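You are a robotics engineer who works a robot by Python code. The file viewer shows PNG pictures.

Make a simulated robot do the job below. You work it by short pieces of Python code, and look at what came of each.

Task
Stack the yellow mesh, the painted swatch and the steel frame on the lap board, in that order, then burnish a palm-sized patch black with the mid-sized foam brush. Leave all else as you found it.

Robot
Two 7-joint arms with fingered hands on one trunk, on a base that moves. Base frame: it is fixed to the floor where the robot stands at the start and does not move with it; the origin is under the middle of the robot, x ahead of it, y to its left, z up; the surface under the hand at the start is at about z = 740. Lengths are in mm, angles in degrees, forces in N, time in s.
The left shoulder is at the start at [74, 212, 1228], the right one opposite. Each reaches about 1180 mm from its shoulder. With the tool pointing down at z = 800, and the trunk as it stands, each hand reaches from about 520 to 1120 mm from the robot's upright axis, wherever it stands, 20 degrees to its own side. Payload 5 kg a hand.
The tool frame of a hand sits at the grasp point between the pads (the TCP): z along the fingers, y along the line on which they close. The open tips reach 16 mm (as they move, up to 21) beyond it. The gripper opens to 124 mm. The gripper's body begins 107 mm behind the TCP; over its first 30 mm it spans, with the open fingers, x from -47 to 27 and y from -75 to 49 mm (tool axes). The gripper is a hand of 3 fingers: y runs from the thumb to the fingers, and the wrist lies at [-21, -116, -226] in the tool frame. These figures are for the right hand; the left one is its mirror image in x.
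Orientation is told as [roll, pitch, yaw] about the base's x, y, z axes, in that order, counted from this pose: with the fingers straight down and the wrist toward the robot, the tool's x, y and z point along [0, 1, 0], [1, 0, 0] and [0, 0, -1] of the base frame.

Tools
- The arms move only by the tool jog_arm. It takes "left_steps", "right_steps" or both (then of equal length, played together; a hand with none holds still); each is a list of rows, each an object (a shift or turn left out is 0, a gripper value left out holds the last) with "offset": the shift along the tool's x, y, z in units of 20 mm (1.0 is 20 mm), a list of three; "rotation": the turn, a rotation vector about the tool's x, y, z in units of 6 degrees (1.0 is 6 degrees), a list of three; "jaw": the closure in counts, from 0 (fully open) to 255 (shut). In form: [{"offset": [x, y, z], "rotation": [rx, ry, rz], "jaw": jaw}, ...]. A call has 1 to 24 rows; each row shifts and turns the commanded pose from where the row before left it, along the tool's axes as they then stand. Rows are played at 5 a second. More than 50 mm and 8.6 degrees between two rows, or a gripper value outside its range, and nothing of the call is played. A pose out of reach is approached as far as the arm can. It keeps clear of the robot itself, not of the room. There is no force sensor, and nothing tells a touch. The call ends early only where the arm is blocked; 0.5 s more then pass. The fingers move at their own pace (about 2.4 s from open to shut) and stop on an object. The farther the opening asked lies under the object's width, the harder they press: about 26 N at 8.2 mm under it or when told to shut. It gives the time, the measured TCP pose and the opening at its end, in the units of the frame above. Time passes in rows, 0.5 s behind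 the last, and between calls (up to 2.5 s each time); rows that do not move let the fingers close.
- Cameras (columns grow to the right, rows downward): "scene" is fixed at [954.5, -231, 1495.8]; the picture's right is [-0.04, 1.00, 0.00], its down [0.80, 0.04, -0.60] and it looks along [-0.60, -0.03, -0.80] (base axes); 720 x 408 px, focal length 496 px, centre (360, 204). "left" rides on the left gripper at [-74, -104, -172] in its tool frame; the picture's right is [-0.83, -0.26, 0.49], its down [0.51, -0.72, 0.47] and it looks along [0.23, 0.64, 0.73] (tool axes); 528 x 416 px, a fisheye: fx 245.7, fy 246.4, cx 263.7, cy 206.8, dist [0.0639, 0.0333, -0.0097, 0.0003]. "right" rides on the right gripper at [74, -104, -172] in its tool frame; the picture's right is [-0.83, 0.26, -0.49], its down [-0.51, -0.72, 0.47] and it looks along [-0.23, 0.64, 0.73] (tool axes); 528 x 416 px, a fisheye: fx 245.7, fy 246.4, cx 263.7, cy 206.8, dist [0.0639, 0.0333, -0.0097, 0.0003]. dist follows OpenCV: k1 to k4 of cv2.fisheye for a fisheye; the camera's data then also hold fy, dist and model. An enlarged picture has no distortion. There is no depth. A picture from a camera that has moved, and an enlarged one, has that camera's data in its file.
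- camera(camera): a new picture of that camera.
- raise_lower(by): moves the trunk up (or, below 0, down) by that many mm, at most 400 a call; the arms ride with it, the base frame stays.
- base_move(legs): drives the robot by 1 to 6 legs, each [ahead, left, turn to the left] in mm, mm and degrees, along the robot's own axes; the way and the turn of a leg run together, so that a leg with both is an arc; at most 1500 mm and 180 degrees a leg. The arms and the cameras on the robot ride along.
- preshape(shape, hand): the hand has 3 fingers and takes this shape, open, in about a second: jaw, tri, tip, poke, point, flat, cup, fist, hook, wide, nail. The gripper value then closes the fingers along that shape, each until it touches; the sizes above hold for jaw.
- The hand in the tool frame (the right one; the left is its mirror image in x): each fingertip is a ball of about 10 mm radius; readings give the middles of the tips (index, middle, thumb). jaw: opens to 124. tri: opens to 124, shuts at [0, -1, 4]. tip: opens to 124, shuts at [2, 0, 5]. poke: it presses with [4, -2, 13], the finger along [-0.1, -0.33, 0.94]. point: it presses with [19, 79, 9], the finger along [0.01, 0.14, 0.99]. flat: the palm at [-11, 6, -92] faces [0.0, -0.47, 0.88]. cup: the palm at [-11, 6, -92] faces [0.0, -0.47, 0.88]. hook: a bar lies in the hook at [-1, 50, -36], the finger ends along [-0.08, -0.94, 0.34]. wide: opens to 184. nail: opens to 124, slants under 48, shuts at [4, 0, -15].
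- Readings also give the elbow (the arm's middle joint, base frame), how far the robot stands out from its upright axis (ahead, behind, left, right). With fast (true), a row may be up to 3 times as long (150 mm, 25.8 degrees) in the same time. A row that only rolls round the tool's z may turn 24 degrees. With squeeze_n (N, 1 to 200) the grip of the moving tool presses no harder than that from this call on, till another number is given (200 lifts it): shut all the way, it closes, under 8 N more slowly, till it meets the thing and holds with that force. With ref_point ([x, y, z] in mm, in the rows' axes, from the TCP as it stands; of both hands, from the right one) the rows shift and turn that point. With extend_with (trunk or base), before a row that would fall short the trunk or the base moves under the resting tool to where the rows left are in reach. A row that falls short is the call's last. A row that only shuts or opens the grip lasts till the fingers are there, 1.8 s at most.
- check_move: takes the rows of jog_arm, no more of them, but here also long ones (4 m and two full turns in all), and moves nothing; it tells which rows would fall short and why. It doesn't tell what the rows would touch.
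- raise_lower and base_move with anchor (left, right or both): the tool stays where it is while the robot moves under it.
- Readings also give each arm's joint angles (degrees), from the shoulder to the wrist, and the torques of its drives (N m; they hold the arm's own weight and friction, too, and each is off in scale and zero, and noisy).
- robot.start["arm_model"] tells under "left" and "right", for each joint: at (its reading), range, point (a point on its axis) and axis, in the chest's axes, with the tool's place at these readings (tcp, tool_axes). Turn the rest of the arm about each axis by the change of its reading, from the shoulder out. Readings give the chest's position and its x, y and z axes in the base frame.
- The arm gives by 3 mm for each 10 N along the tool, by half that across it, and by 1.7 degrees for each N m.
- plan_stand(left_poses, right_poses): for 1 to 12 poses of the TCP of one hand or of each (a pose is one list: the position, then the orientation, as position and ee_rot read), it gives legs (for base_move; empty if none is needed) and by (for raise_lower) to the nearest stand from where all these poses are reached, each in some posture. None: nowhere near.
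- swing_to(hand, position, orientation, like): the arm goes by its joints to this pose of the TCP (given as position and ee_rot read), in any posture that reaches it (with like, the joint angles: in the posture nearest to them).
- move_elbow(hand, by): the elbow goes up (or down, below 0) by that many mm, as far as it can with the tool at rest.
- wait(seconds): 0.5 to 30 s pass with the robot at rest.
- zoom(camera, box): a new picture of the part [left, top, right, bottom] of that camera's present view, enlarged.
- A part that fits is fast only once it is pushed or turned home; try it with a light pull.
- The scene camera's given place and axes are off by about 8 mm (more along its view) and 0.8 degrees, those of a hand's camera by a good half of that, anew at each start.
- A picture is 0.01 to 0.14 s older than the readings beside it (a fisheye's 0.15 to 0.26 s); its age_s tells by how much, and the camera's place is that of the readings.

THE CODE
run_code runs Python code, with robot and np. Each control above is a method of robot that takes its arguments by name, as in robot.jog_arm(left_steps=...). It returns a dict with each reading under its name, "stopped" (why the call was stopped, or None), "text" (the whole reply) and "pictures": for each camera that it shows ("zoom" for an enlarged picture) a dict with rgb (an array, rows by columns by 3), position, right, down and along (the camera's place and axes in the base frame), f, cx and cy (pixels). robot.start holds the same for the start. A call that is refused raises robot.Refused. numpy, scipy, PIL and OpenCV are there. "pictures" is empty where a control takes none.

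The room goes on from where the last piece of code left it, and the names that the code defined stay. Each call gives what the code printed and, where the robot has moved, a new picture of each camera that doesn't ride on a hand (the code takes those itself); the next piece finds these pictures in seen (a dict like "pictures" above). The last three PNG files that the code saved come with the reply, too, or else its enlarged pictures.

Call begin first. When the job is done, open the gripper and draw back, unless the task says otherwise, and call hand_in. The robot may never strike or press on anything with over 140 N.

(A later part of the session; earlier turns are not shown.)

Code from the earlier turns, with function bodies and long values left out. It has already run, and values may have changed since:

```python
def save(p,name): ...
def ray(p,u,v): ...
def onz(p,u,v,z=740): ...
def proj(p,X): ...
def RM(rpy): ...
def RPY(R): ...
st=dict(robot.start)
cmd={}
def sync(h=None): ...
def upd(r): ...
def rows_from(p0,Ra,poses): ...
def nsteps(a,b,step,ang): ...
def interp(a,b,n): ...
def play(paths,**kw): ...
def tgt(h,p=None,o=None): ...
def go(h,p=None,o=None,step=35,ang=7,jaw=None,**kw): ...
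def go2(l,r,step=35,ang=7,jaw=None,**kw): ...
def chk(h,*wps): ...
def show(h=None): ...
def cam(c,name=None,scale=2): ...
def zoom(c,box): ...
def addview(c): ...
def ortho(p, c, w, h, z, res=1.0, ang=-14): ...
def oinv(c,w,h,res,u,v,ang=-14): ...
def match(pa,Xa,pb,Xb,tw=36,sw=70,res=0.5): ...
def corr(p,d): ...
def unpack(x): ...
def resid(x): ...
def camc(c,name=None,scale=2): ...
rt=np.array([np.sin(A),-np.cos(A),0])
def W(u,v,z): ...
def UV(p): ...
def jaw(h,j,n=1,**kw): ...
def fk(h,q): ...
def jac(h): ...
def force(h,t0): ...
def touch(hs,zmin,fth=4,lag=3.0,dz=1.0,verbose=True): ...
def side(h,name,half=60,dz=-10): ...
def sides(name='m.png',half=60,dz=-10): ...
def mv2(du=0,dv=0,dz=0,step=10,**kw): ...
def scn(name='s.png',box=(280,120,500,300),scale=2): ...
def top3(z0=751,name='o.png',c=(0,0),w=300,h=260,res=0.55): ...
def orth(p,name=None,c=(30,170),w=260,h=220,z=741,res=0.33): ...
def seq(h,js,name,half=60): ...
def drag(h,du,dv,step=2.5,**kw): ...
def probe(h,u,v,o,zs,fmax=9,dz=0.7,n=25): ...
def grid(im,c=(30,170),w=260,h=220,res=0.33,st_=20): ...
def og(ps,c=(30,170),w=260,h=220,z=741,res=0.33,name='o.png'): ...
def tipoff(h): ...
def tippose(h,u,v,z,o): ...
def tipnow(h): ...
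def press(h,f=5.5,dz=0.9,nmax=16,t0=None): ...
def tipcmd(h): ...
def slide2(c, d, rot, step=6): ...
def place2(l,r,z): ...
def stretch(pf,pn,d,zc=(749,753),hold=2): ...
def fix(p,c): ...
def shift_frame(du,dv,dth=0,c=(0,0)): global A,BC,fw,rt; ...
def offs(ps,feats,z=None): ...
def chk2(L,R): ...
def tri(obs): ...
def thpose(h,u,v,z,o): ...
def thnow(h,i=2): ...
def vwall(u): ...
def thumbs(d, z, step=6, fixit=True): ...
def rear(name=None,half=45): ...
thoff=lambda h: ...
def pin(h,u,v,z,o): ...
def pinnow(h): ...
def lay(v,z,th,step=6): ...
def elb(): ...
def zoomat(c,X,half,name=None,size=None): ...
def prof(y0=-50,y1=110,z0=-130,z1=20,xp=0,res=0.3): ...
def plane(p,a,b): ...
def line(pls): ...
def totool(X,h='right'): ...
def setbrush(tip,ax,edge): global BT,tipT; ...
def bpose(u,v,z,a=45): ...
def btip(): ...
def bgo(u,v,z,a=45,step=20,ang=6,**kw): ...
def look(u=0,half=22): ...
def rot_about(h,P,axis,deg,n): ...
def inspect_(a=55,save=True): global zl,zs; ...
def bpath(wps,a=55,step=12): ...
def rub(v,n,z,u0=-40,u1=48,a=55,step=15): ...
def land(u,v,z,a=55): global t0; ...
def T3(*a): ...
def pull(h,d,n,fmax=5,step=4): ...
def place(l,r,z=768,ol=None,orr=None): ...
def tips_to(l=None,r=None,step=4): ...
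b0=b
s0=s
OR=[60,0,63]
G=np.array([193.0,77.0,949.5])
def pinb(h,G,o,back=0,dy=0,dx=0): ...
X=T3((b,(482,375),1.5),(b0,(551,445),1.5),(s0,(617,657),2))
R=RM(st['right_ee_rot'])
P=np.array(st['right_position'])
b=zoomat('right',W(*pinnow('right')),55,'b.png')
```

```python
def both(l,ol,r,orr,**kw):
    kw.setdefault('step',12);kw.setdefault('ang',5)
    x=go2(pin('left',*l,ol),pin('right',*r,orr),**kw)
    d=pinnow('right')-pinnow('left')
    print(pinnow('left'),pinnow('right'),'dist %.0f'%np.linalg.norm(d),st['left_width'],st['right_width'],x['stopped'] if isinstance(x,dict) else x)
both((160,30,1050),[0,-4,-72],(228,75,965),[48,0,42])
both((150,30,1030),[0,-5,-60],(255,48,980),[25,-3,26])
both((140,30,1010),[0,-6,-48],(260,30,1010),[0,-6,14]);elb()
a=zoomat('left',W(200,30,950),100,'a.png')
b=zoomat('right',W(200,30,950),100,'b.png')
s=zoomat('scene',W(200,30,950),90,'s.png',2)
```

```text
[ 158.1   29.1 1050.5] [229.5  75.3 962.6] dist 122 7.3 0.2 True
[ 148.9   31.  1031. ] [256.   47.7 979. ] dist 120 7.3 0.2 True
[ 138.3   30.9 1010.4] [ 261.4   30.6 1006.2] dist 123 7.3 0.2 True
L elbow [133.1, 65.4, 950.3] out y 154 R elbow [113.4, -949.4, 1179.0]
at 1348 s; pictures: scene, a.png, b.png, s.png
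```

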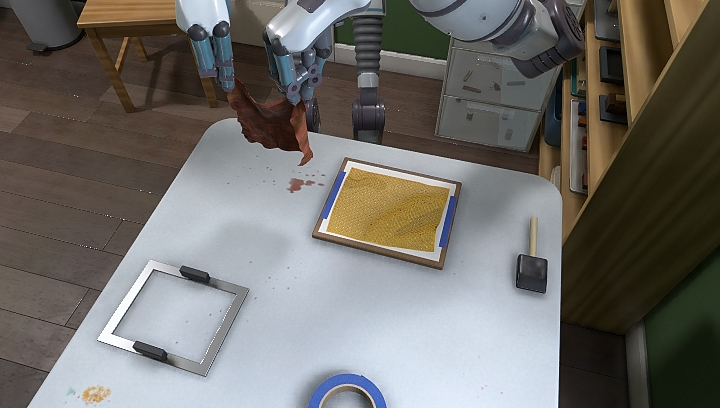

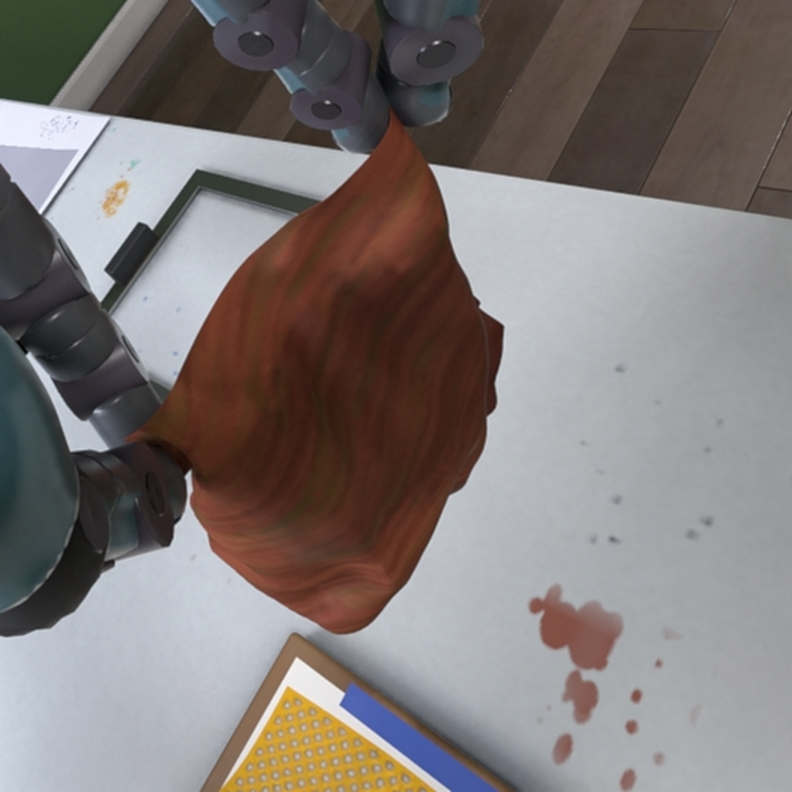

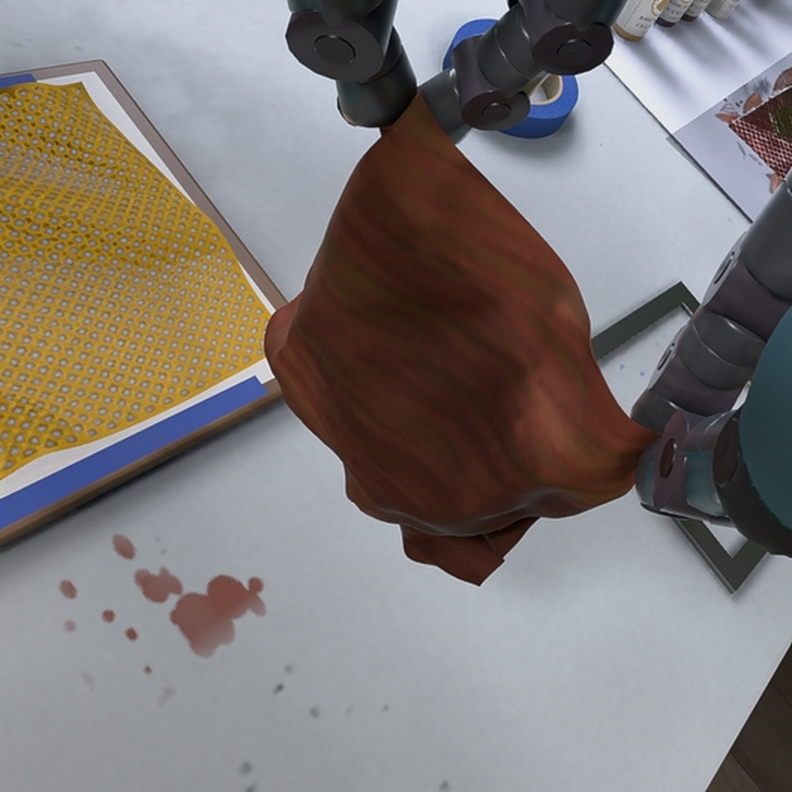

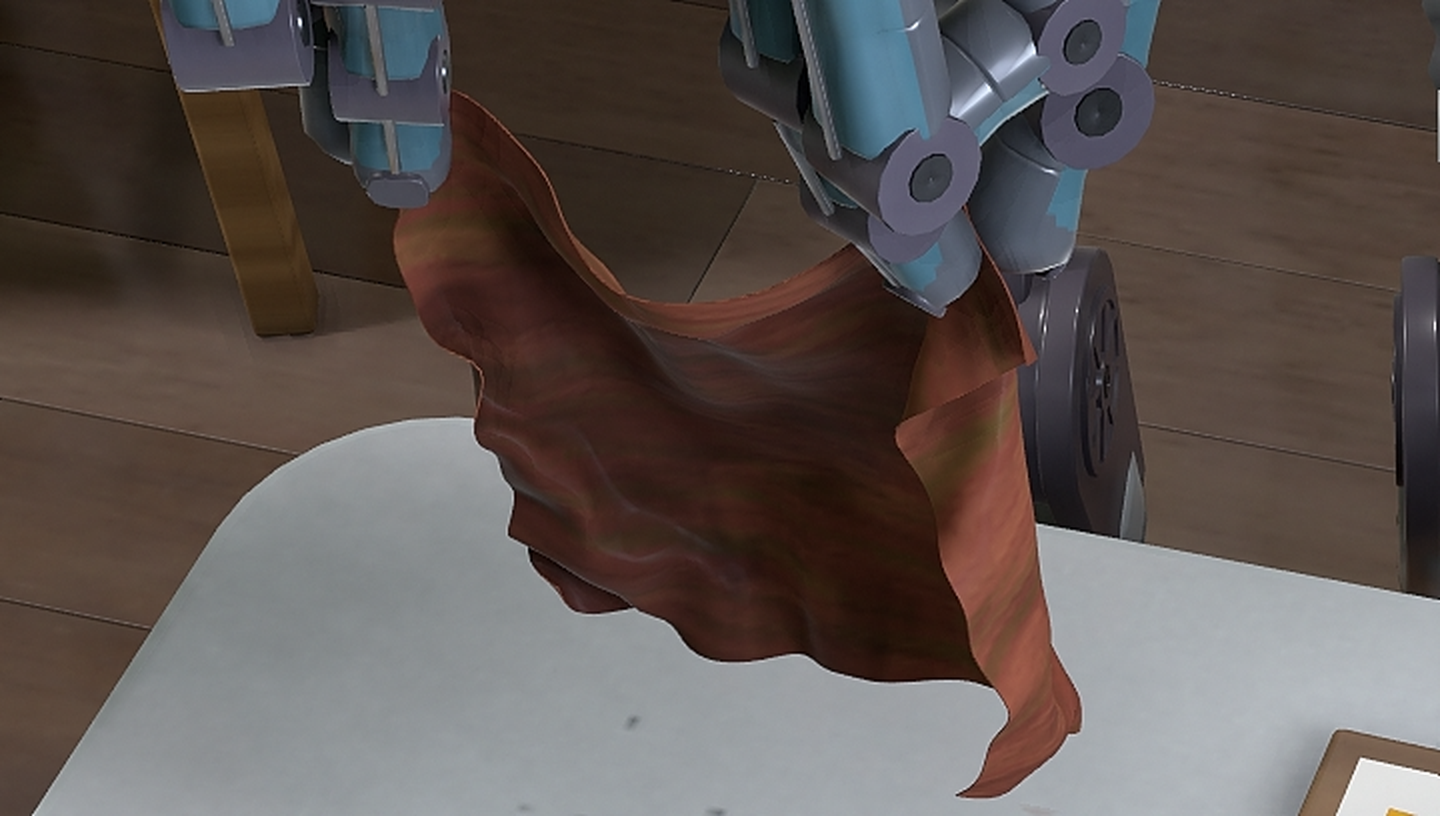

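```python
both((135,30,1010),[0,-6,-35],(265,30,1013),[0,-6,5])
t0=np.array(st['left_joint torques'])
for i in range(4):
    go('left',cmd['left'][0]-3*rt,step=3)
    f=force('left',t0);print(np.linalg.norm(pinnow('right')-pinnow('left')),f@rt,st['left_width'],st['right_width'])
    if f@rt>2.5:break
a=zoomat('left',W(200,30,950),100,'a.png')
b=zoomat('right',W(200,30,950),100,'b.png')
s=zoomat('scene',W(200,30,950),90,'s.png',2)
```

```text
[ 132.9   30.8 1010.9] [ 265.4   30.3 1012. ] dist 133 7.4 0.2 True
135.74262803316202 0.12966199329218078 7.4 0.2
138.40796532792783 0.9509593341584816 7.4 0.2
140.60294236001624 0.7570407223522154 7.4 0.2
144.735509746774 0.5309716437252172 7.4 0.2
at 1352 s; pictures: scene, a.png, b.png, s.png
```

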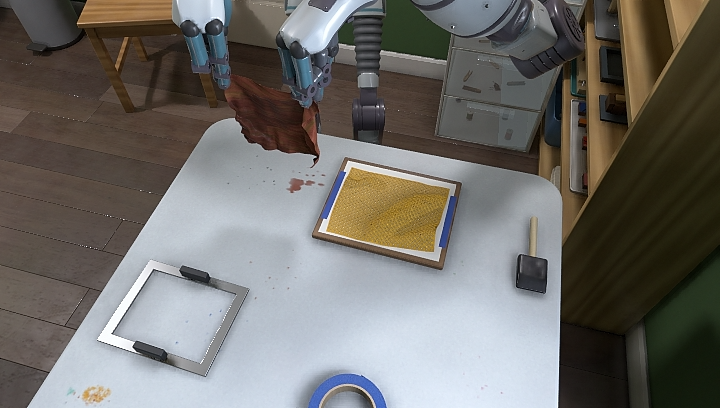

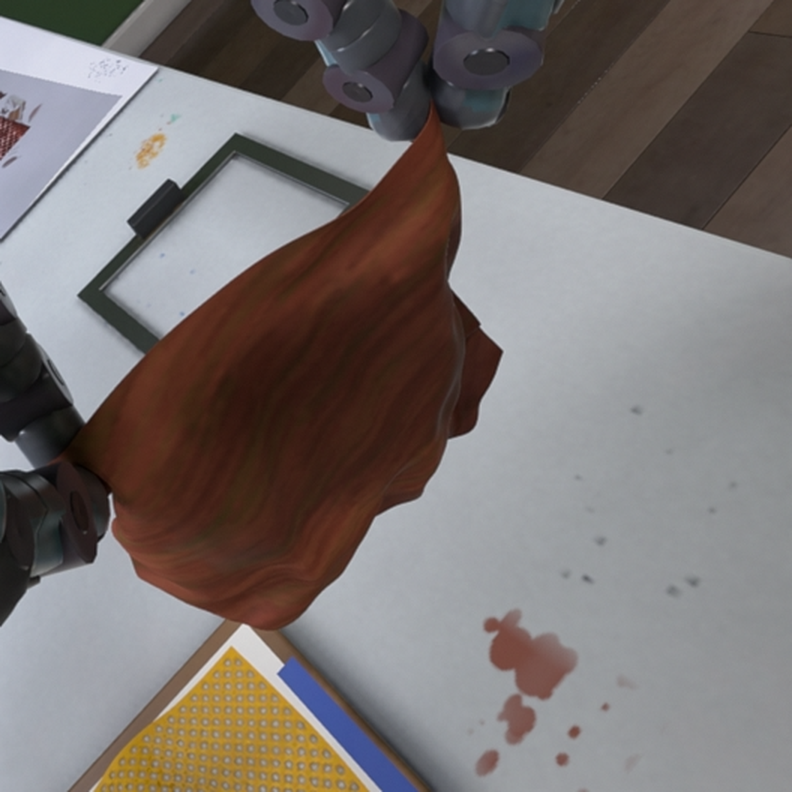

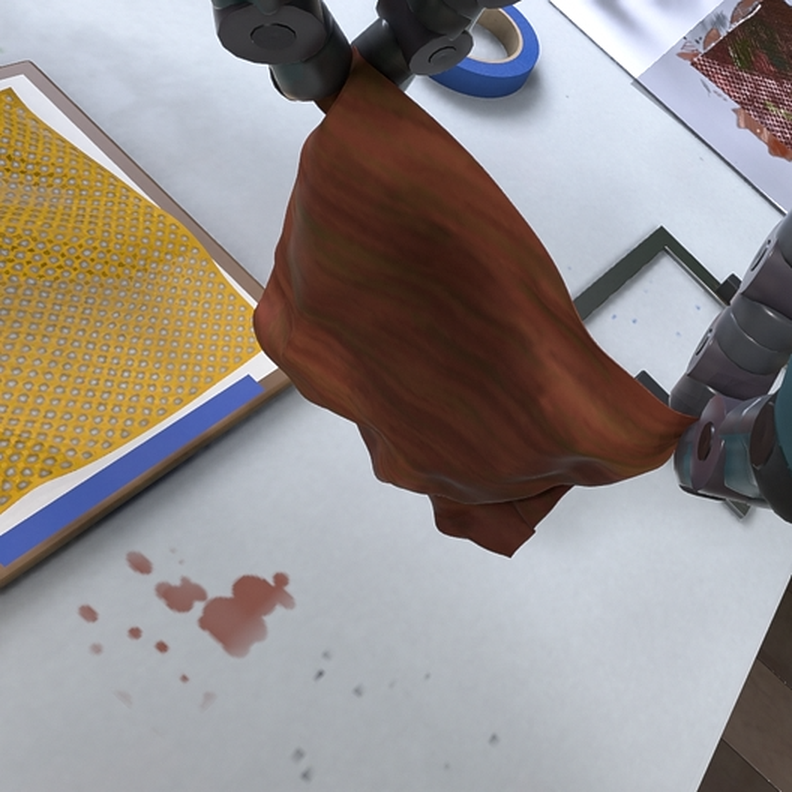

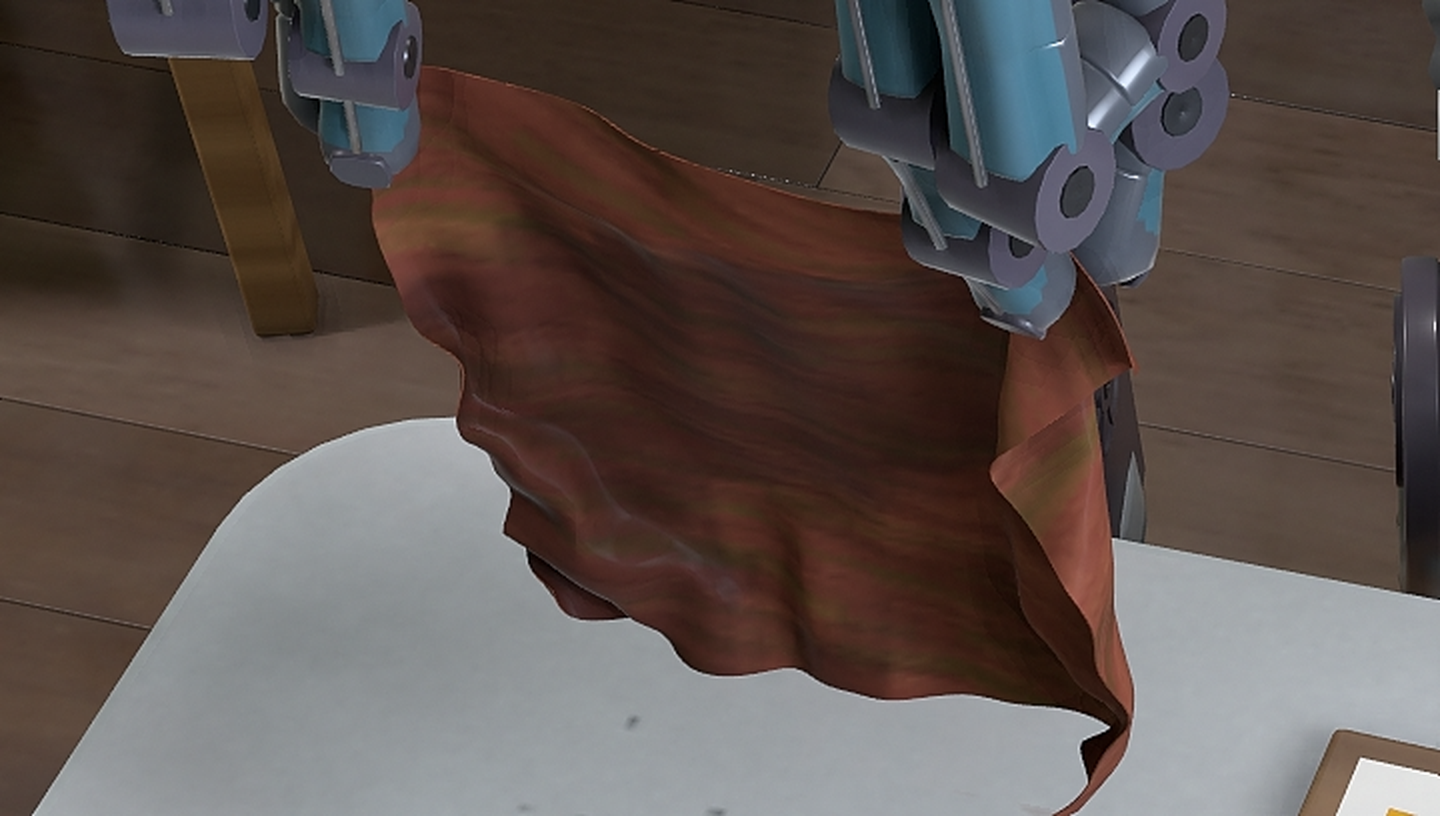

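```python
both((140,30,985),[-25,-4,-35],(250,30,1050),[0,-6,5])
both((165,30,965),[-45,0,-35],(235,30,1065),[0,-6,5]);elb()
jaw('left',200,2);print(st['left_width'])
p,R=cmd['left']
go('left',p-45*R[:,2],step=8)
go('left',*pin('left',90,30,990,[-55,0,-35]),step=15);elb()
a=zoomat('left',W(210,30,960),90,'a.png')
b=zoomat('right',W(210,30,950),80,'b.png')
s=zoomat('scene',W(220,30,970),90,'s.png',2)
```

```text
[138.4  31.5 986.1] [ 251.4   30.  1047.7] dist 129 7.4 0.2 True
[162.4  31.1 964.9] [ 235.8   30.7 1061.6] dist 121 7.4 0.2 True
L elbow [73.2, 31.1, 868.0] out y 112 R elbow [160.7, -907.0, 1205.7]
27.5
L elbow [63.5, 52.7, 873.0] out y 135 R elbow [156.8, -909.1, 1209.3]
at 1360 s; pictures: scene, a.png, b.png, s.png
```

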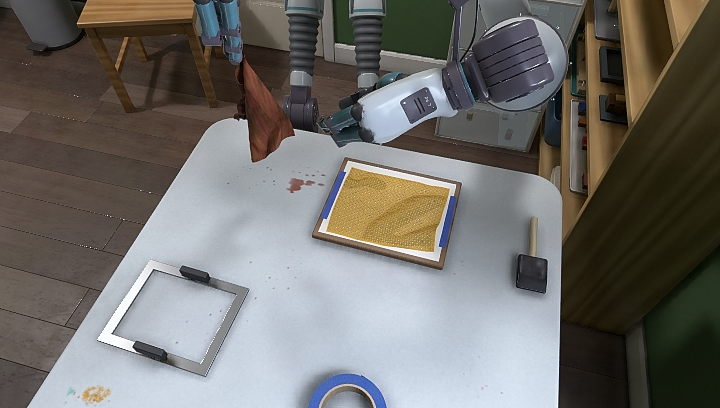

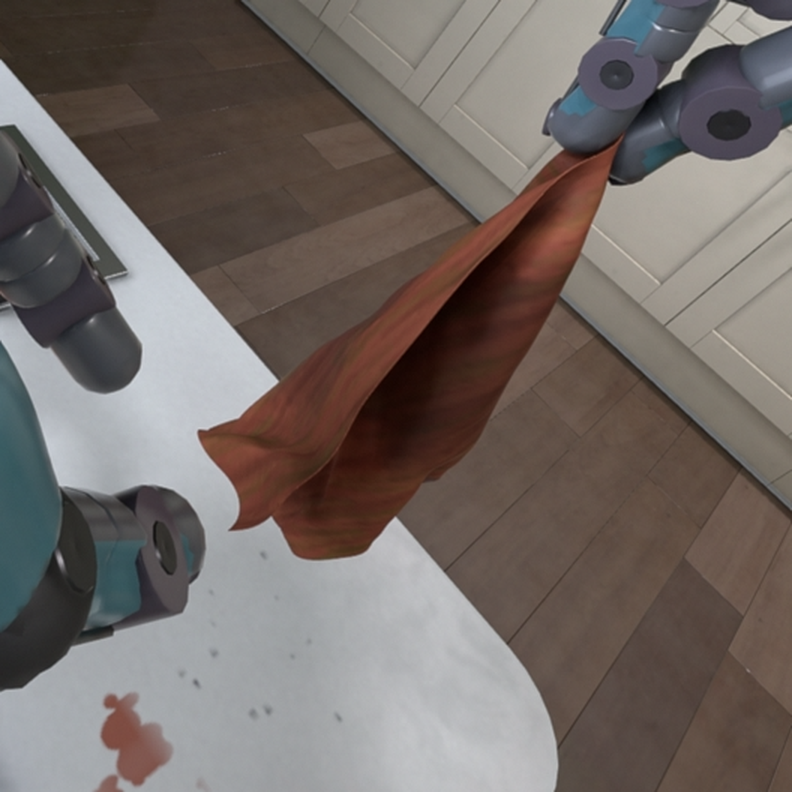

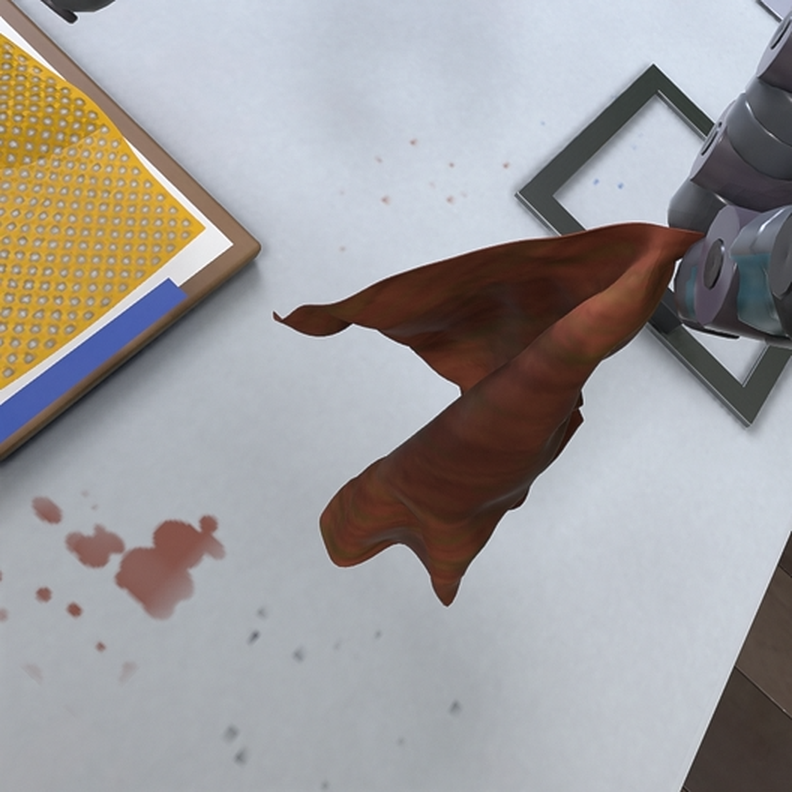

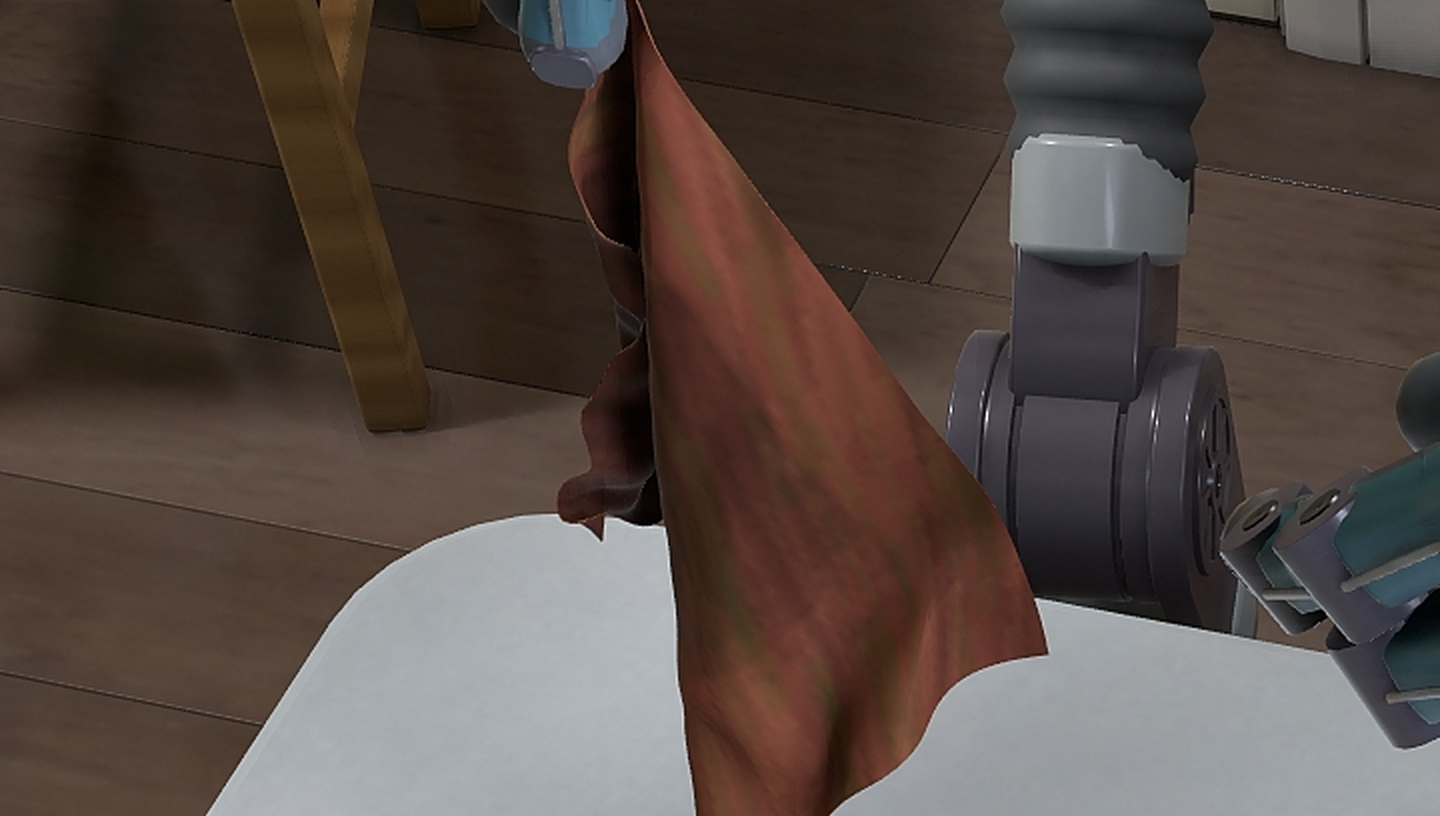

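```python
T3((a,(230,530),1.5),(s,(1048,654),2))
T3((a,(198,431),1.5),(s,(1048,654),2))
T3((b,(273,313),1.5),(s,(1048,654),2))
T3((b,(273,313),1.5),(a,(230,530),1.5))
T3((b,(273,313),1.5),(a,(198,431),1.5))
a0,b0,s0=a,b,s
a=zoomat('left',W(175,50,920),35,'a.png')
s=zoomat('scene',W(200,50,920),60,'s.png',2)
print(pinnow('right'))
```

```text
[166.7  14.8 907.4] [3.3, 3.3]
[153.8  40.6 936.2] [4.0, 4.0]
[165.1  17.4 906.6] [1.6, 1.6]
[167.   14.5 912.4] [1.2, 1.2]
[168.5  29.4 919.5] [15.3, 15.3]
[ 236.    30.2 1062.1]
at 1360 s; pictures: a.png, s.png
```

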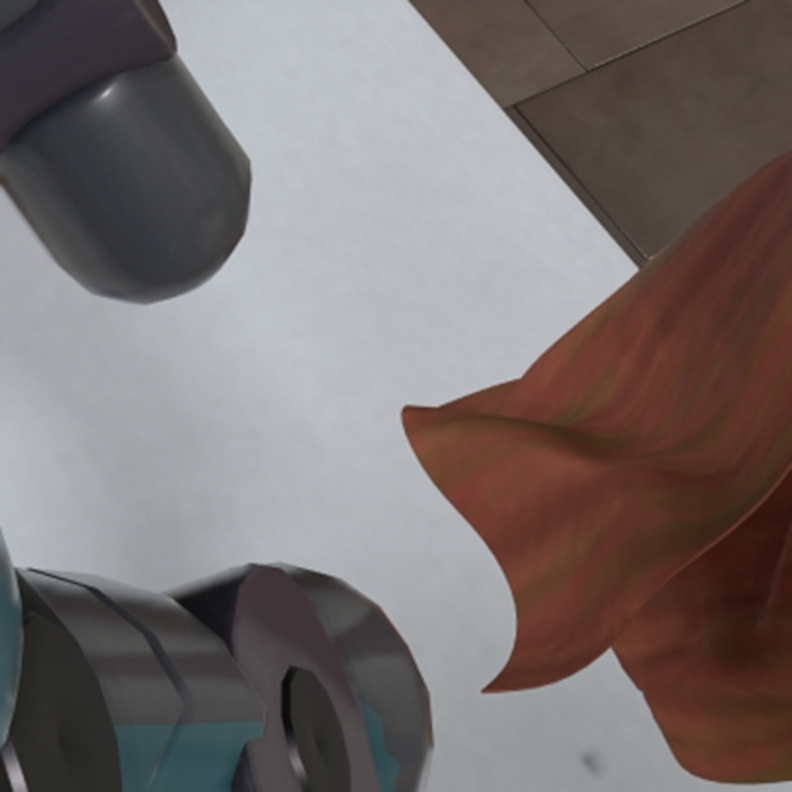

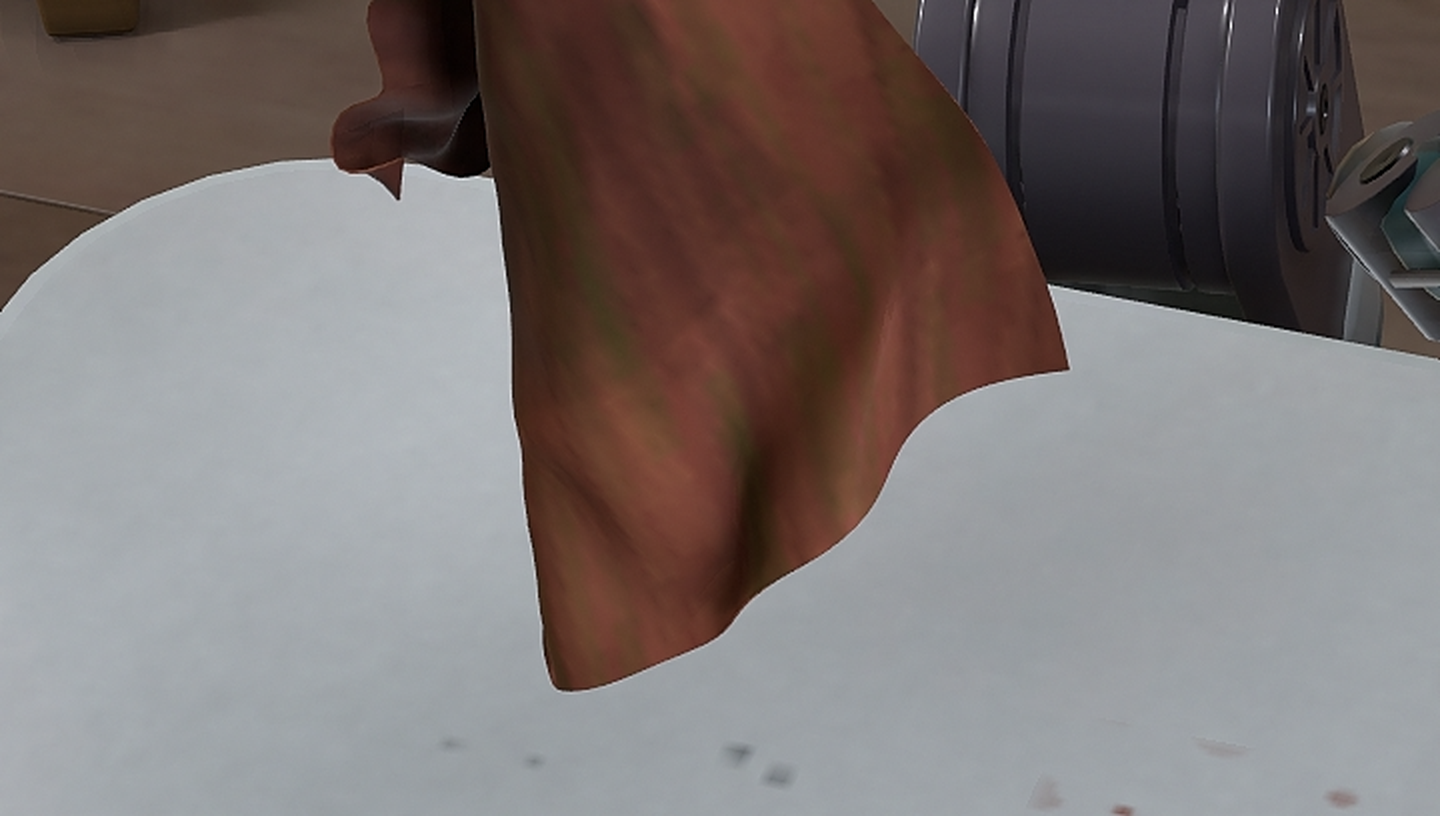

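```python
def curve3(p1,c1,s1,p2,c2,s2):
    c2=np.array(c2,float);d=np.r_[0,np.cumsum(np.linalg.norm(np.diff(c2,axis=0),axis=1))]
    t=np.linspace(0,d[-1],150);C=np.c_[np.interp(t,d,c2[:,0]),np.interp(t,d,c2[:,1])]
    for q in c1:
        best=min(((tri([(p1,q[0]/s1,q[1]/s1),(p2,c[0]/s2,c[1]/s2)]),c) for c in C),key=lambda x:x[0][1][0])
        print(q,UV(best[0][0]),best[0][1],best[1].round())
print('bottom')
curve3(b0,[(273,313),(295,328),(320,335),(345,327),(380,333)],1.5,a,[(481,692),(505,672),(516,630),(510,580),(480,520),(430,465),(403,410)],1.5)
print('top')
curve3(b0,[(285,318),(310,305),(345,298),(400,275),(470,252)],1.5,a,[(481,692),(540,686),(600,655),(650,595),(720,540),(790,468)],1.5)
```

```text
bottom
(273, 313) [167.4  15.2 913.9] [0.0, 0.0] [505. 670.]
(295, 328) [174.9  18.3 909.6] [0.0, 0.0] [513. 641.]
(320, 335) [181.6  23.3 906.7] [0.0, 0.0] [512. 597.]
(345, 327) [185.2  30.9 905.8] [0.0, 0.0] [489. 538.]
(380, 333) [194.2  41.8 896.1] [0.1, 0.1] [448. 485.]
top
(285, 318) [172.6  10.3 929.8] [0.0, 0.0] [631. 618.]
(310, 305) [176.4  10.  948.4] [0.0, 0.0] [740. 519.]
(345, 298) [181.8  12.8 955.2] [2.2, 2.2] [790. 468.]
(400, 275) [186.   19.8 956.5] [9.8, 9.8] [790. 468.]
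(470, 252) [192.3  28.  959. ] [19.6, 19.6] [790. 468.]
at 1360 s; pictures: none, as the robot has not moved
```

```python
G=np.array([177.5,17.0,917.5]);OL=[-68,-8,5]
print(chk('left',pinb('left',G,OL,45),pinb('left',G,OL,0)))
go('left',*pinb('left',G,OL,65),step=15,ang=6)
go('left',*pinb('left',G,OL,32),step=10);elb();print(pinnow('left'),pinnow('right'))
a=zoomat('left',W(*G),45,'a.png')
b=zoomat('right',W(*G)-15*rt,35,'b.png')
s=zoomat('scene',W(*G),45,'s.png',2)
```

```text
every row is in reach
left fingertips at the last pose, as now bent (base frame): [[388.0, -378.0, 923.0], [354.0, -318.0, 929.0], [341.0, -379.0, 916.0]]
L elbow [-151.5, -41.8, 763.6] out y 27 R elbow [159.8, -909.5, 1208.9]
[149.1   5.9 929.1] [ 236.4   30.5 1061.9]
at 1363 s; pictures: scene, a.png, b.png, s.png
```

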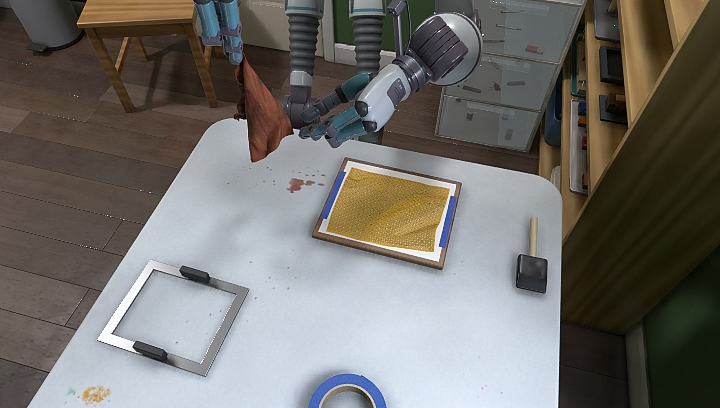

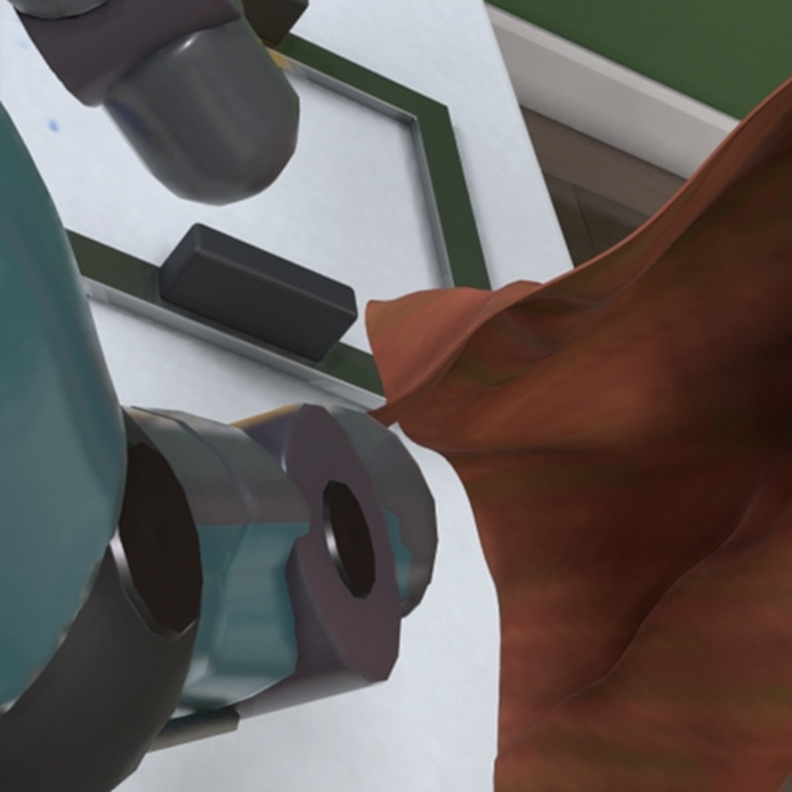

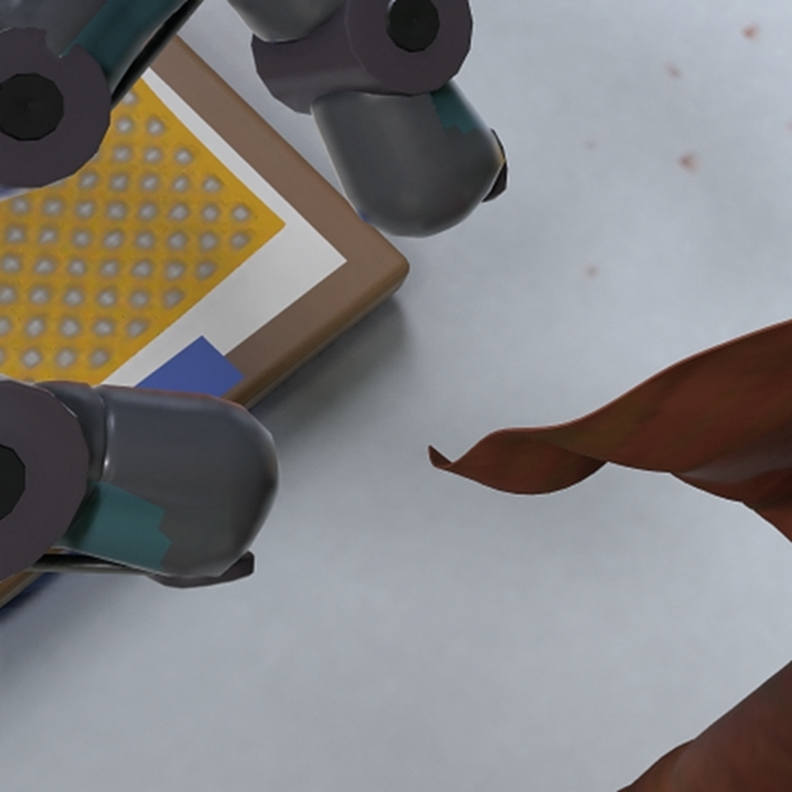

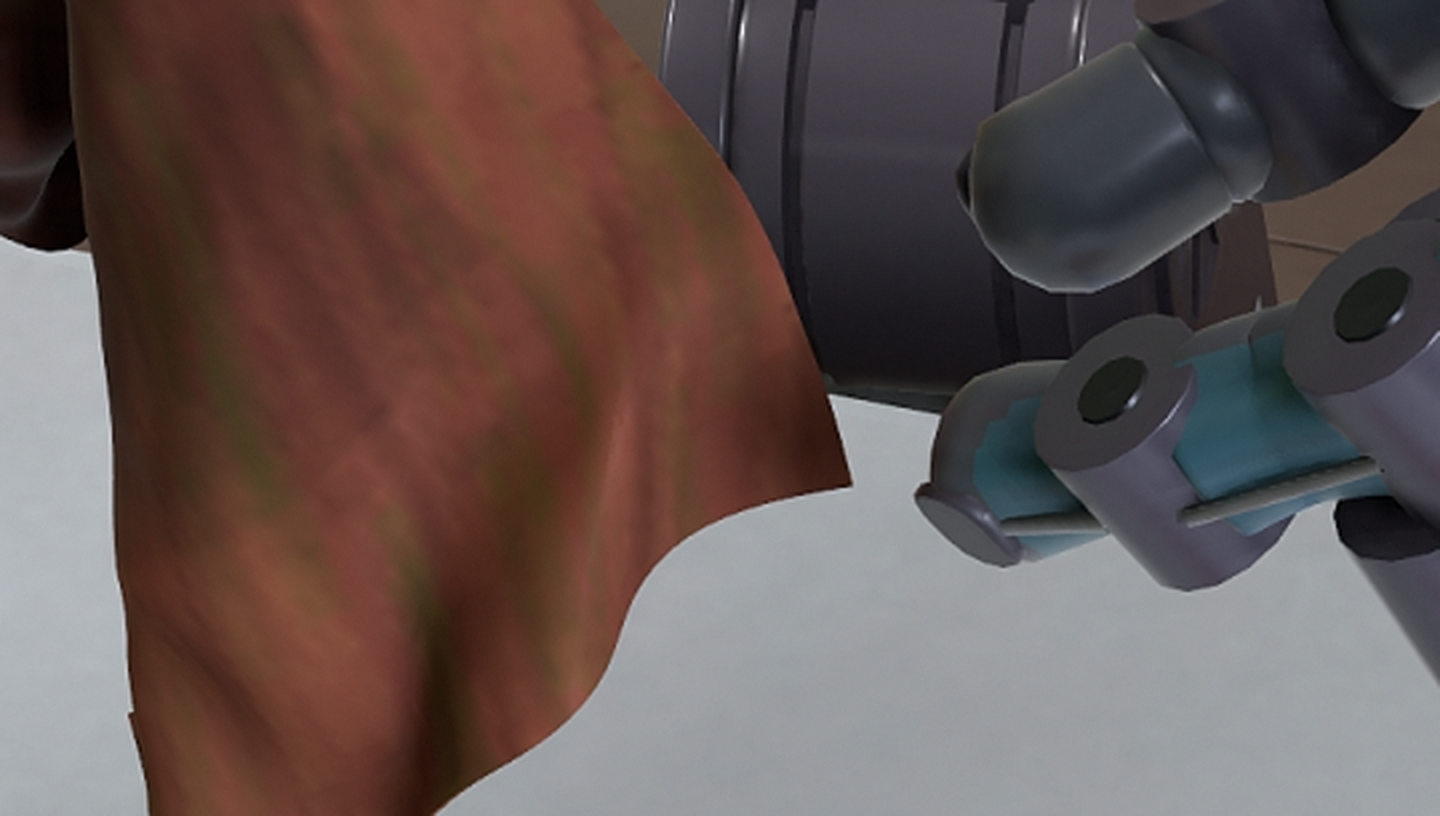

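```python
X=T3((a,(368,411),1.5),(b,(430,447),1.5))
R=RM(st['left_ee_rot']);P=np.array(st['left_position']);print('corner tool',R.T@(W(*X)-P))
X2=T3((s,(852,487),2),(b,(430,447),1.5),(a,(368,411),1.5));print('corner tool',R.T@(W(*X2)-P))
go('left',*pinb('left',G,OL,0),step=6);print(pinnow('left'))
a=zoomat('left',W(*G),45,'a.png')
b=zoomat('right',W(*G)-5*rt,35,'b.png')
s=zoomat('scene',W(*G),45,'s.png',2)
```

```text
[171.3   8.2 919.9] [1.2, 1.2]
corner tool [-0.6 -6.  29.4]
[170.4  13.5 911.2] [6.3, 1.1, 6.9]
corner tool [ 7.9 -2.  33.7]
[174.3  16.6 918.4]
at 1365 s; pictures: scene, a.png, b.png, s.png
```

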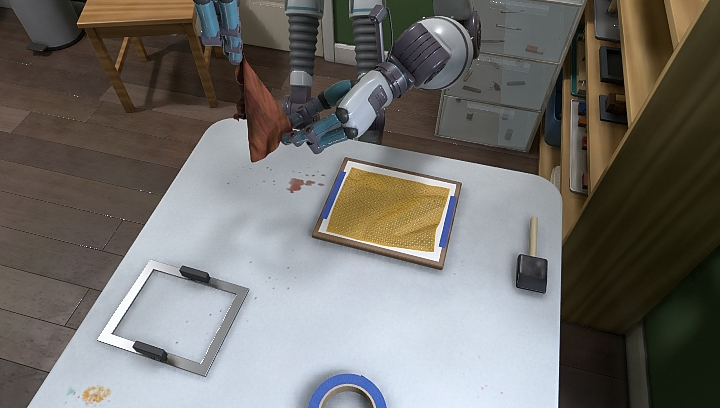

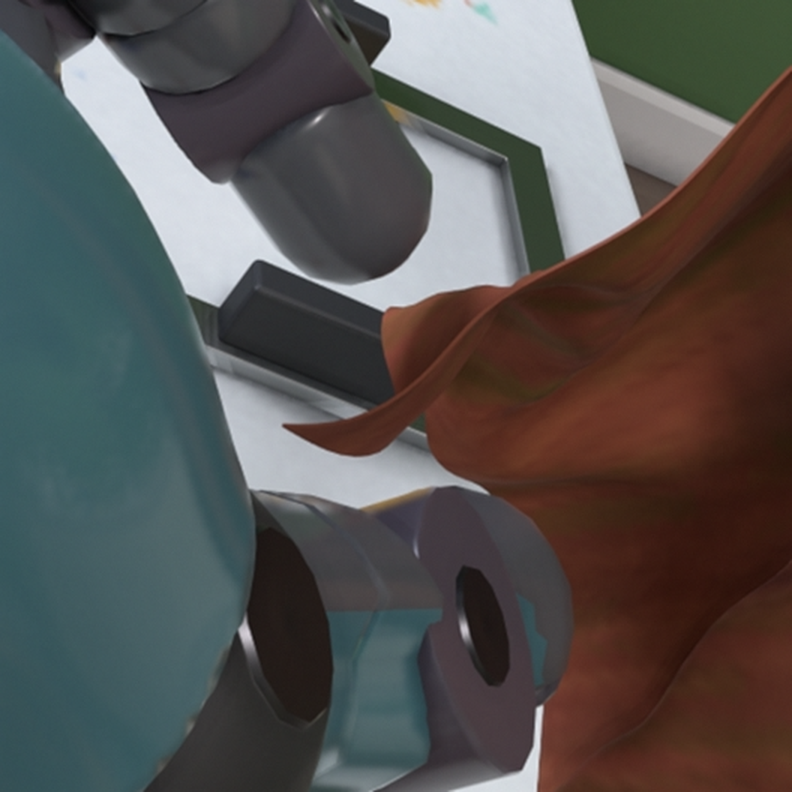

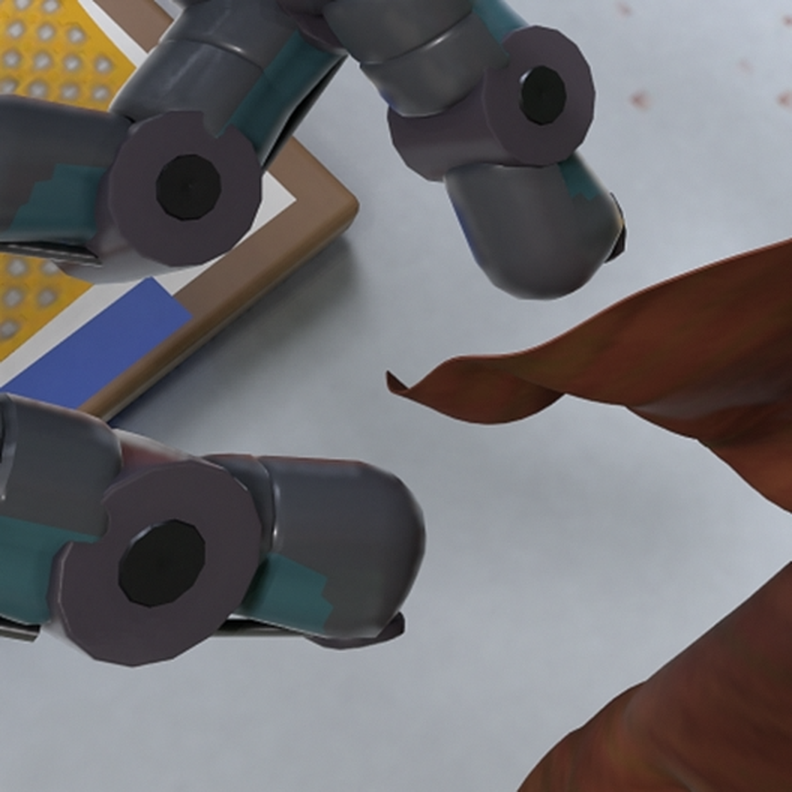

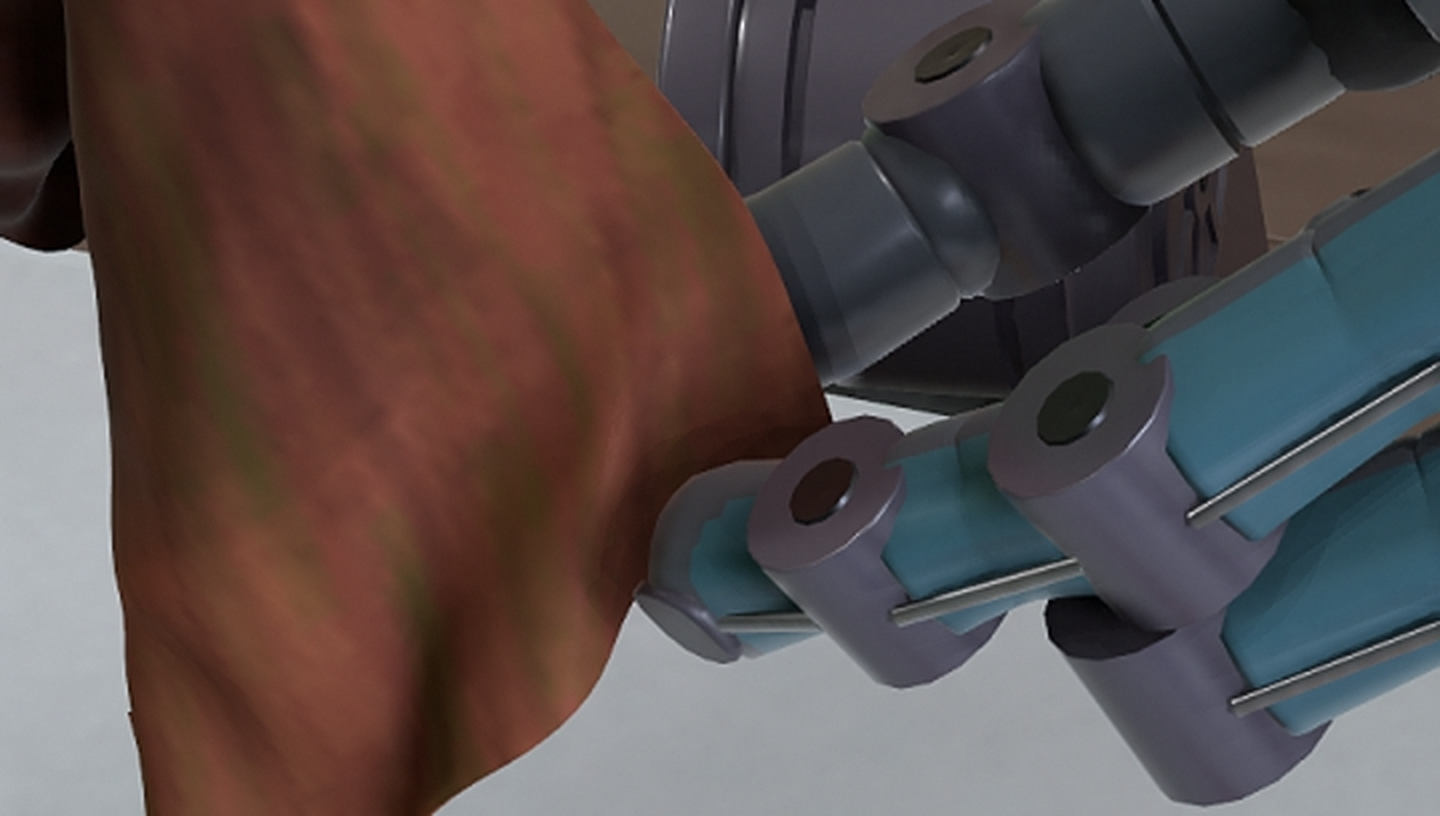

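```python
go('left',*pinb('left',G,OL,-2,0,-1),step=3)
jaw('left',222,squeeze_n=13);jaw('left',238);jaw('left',255,2);print(st['left_width'],np.linalg.norm(pinnow('right')-pinnow('left')))
both((150,20,935),[-52,-6,-5],(240,30,1055),[0,-6,5])
both((122,25,965),[-25,-6,-20],(255,30,1035),[0,-6,5])
both((112,30,1000),[0,-6,-30],(265,30,1003),[0,-6,3]);elb()
a=zoomat('left',W(200,30,950),100,'a.png')
b=zoomat('right',W(180,30,950),100,'b.png')
s=zoomat('scene',W(190,30,940),95,'s.png',2)
```

```text
0.0 156.26326434056818
[147.3  20.1 935.9] [ 242.5   30.8 1053.2] dist 151 0.0 0.2 True
[119.5  25.3 965.8] [ 257.    29.8 1033.2] dist 153 0.0 0.2 True
[ 110.5   29.6 1000.6] [ 267.4   29.2 1000.5] dist 157 0.0 0.2 True
L elbow [124.4, 72.2, 939.0] out y 158 R elbow [131.0, -934.3, 1173.7]
at 1374 s; pictures: scene, a.png, b.png, s.png
```

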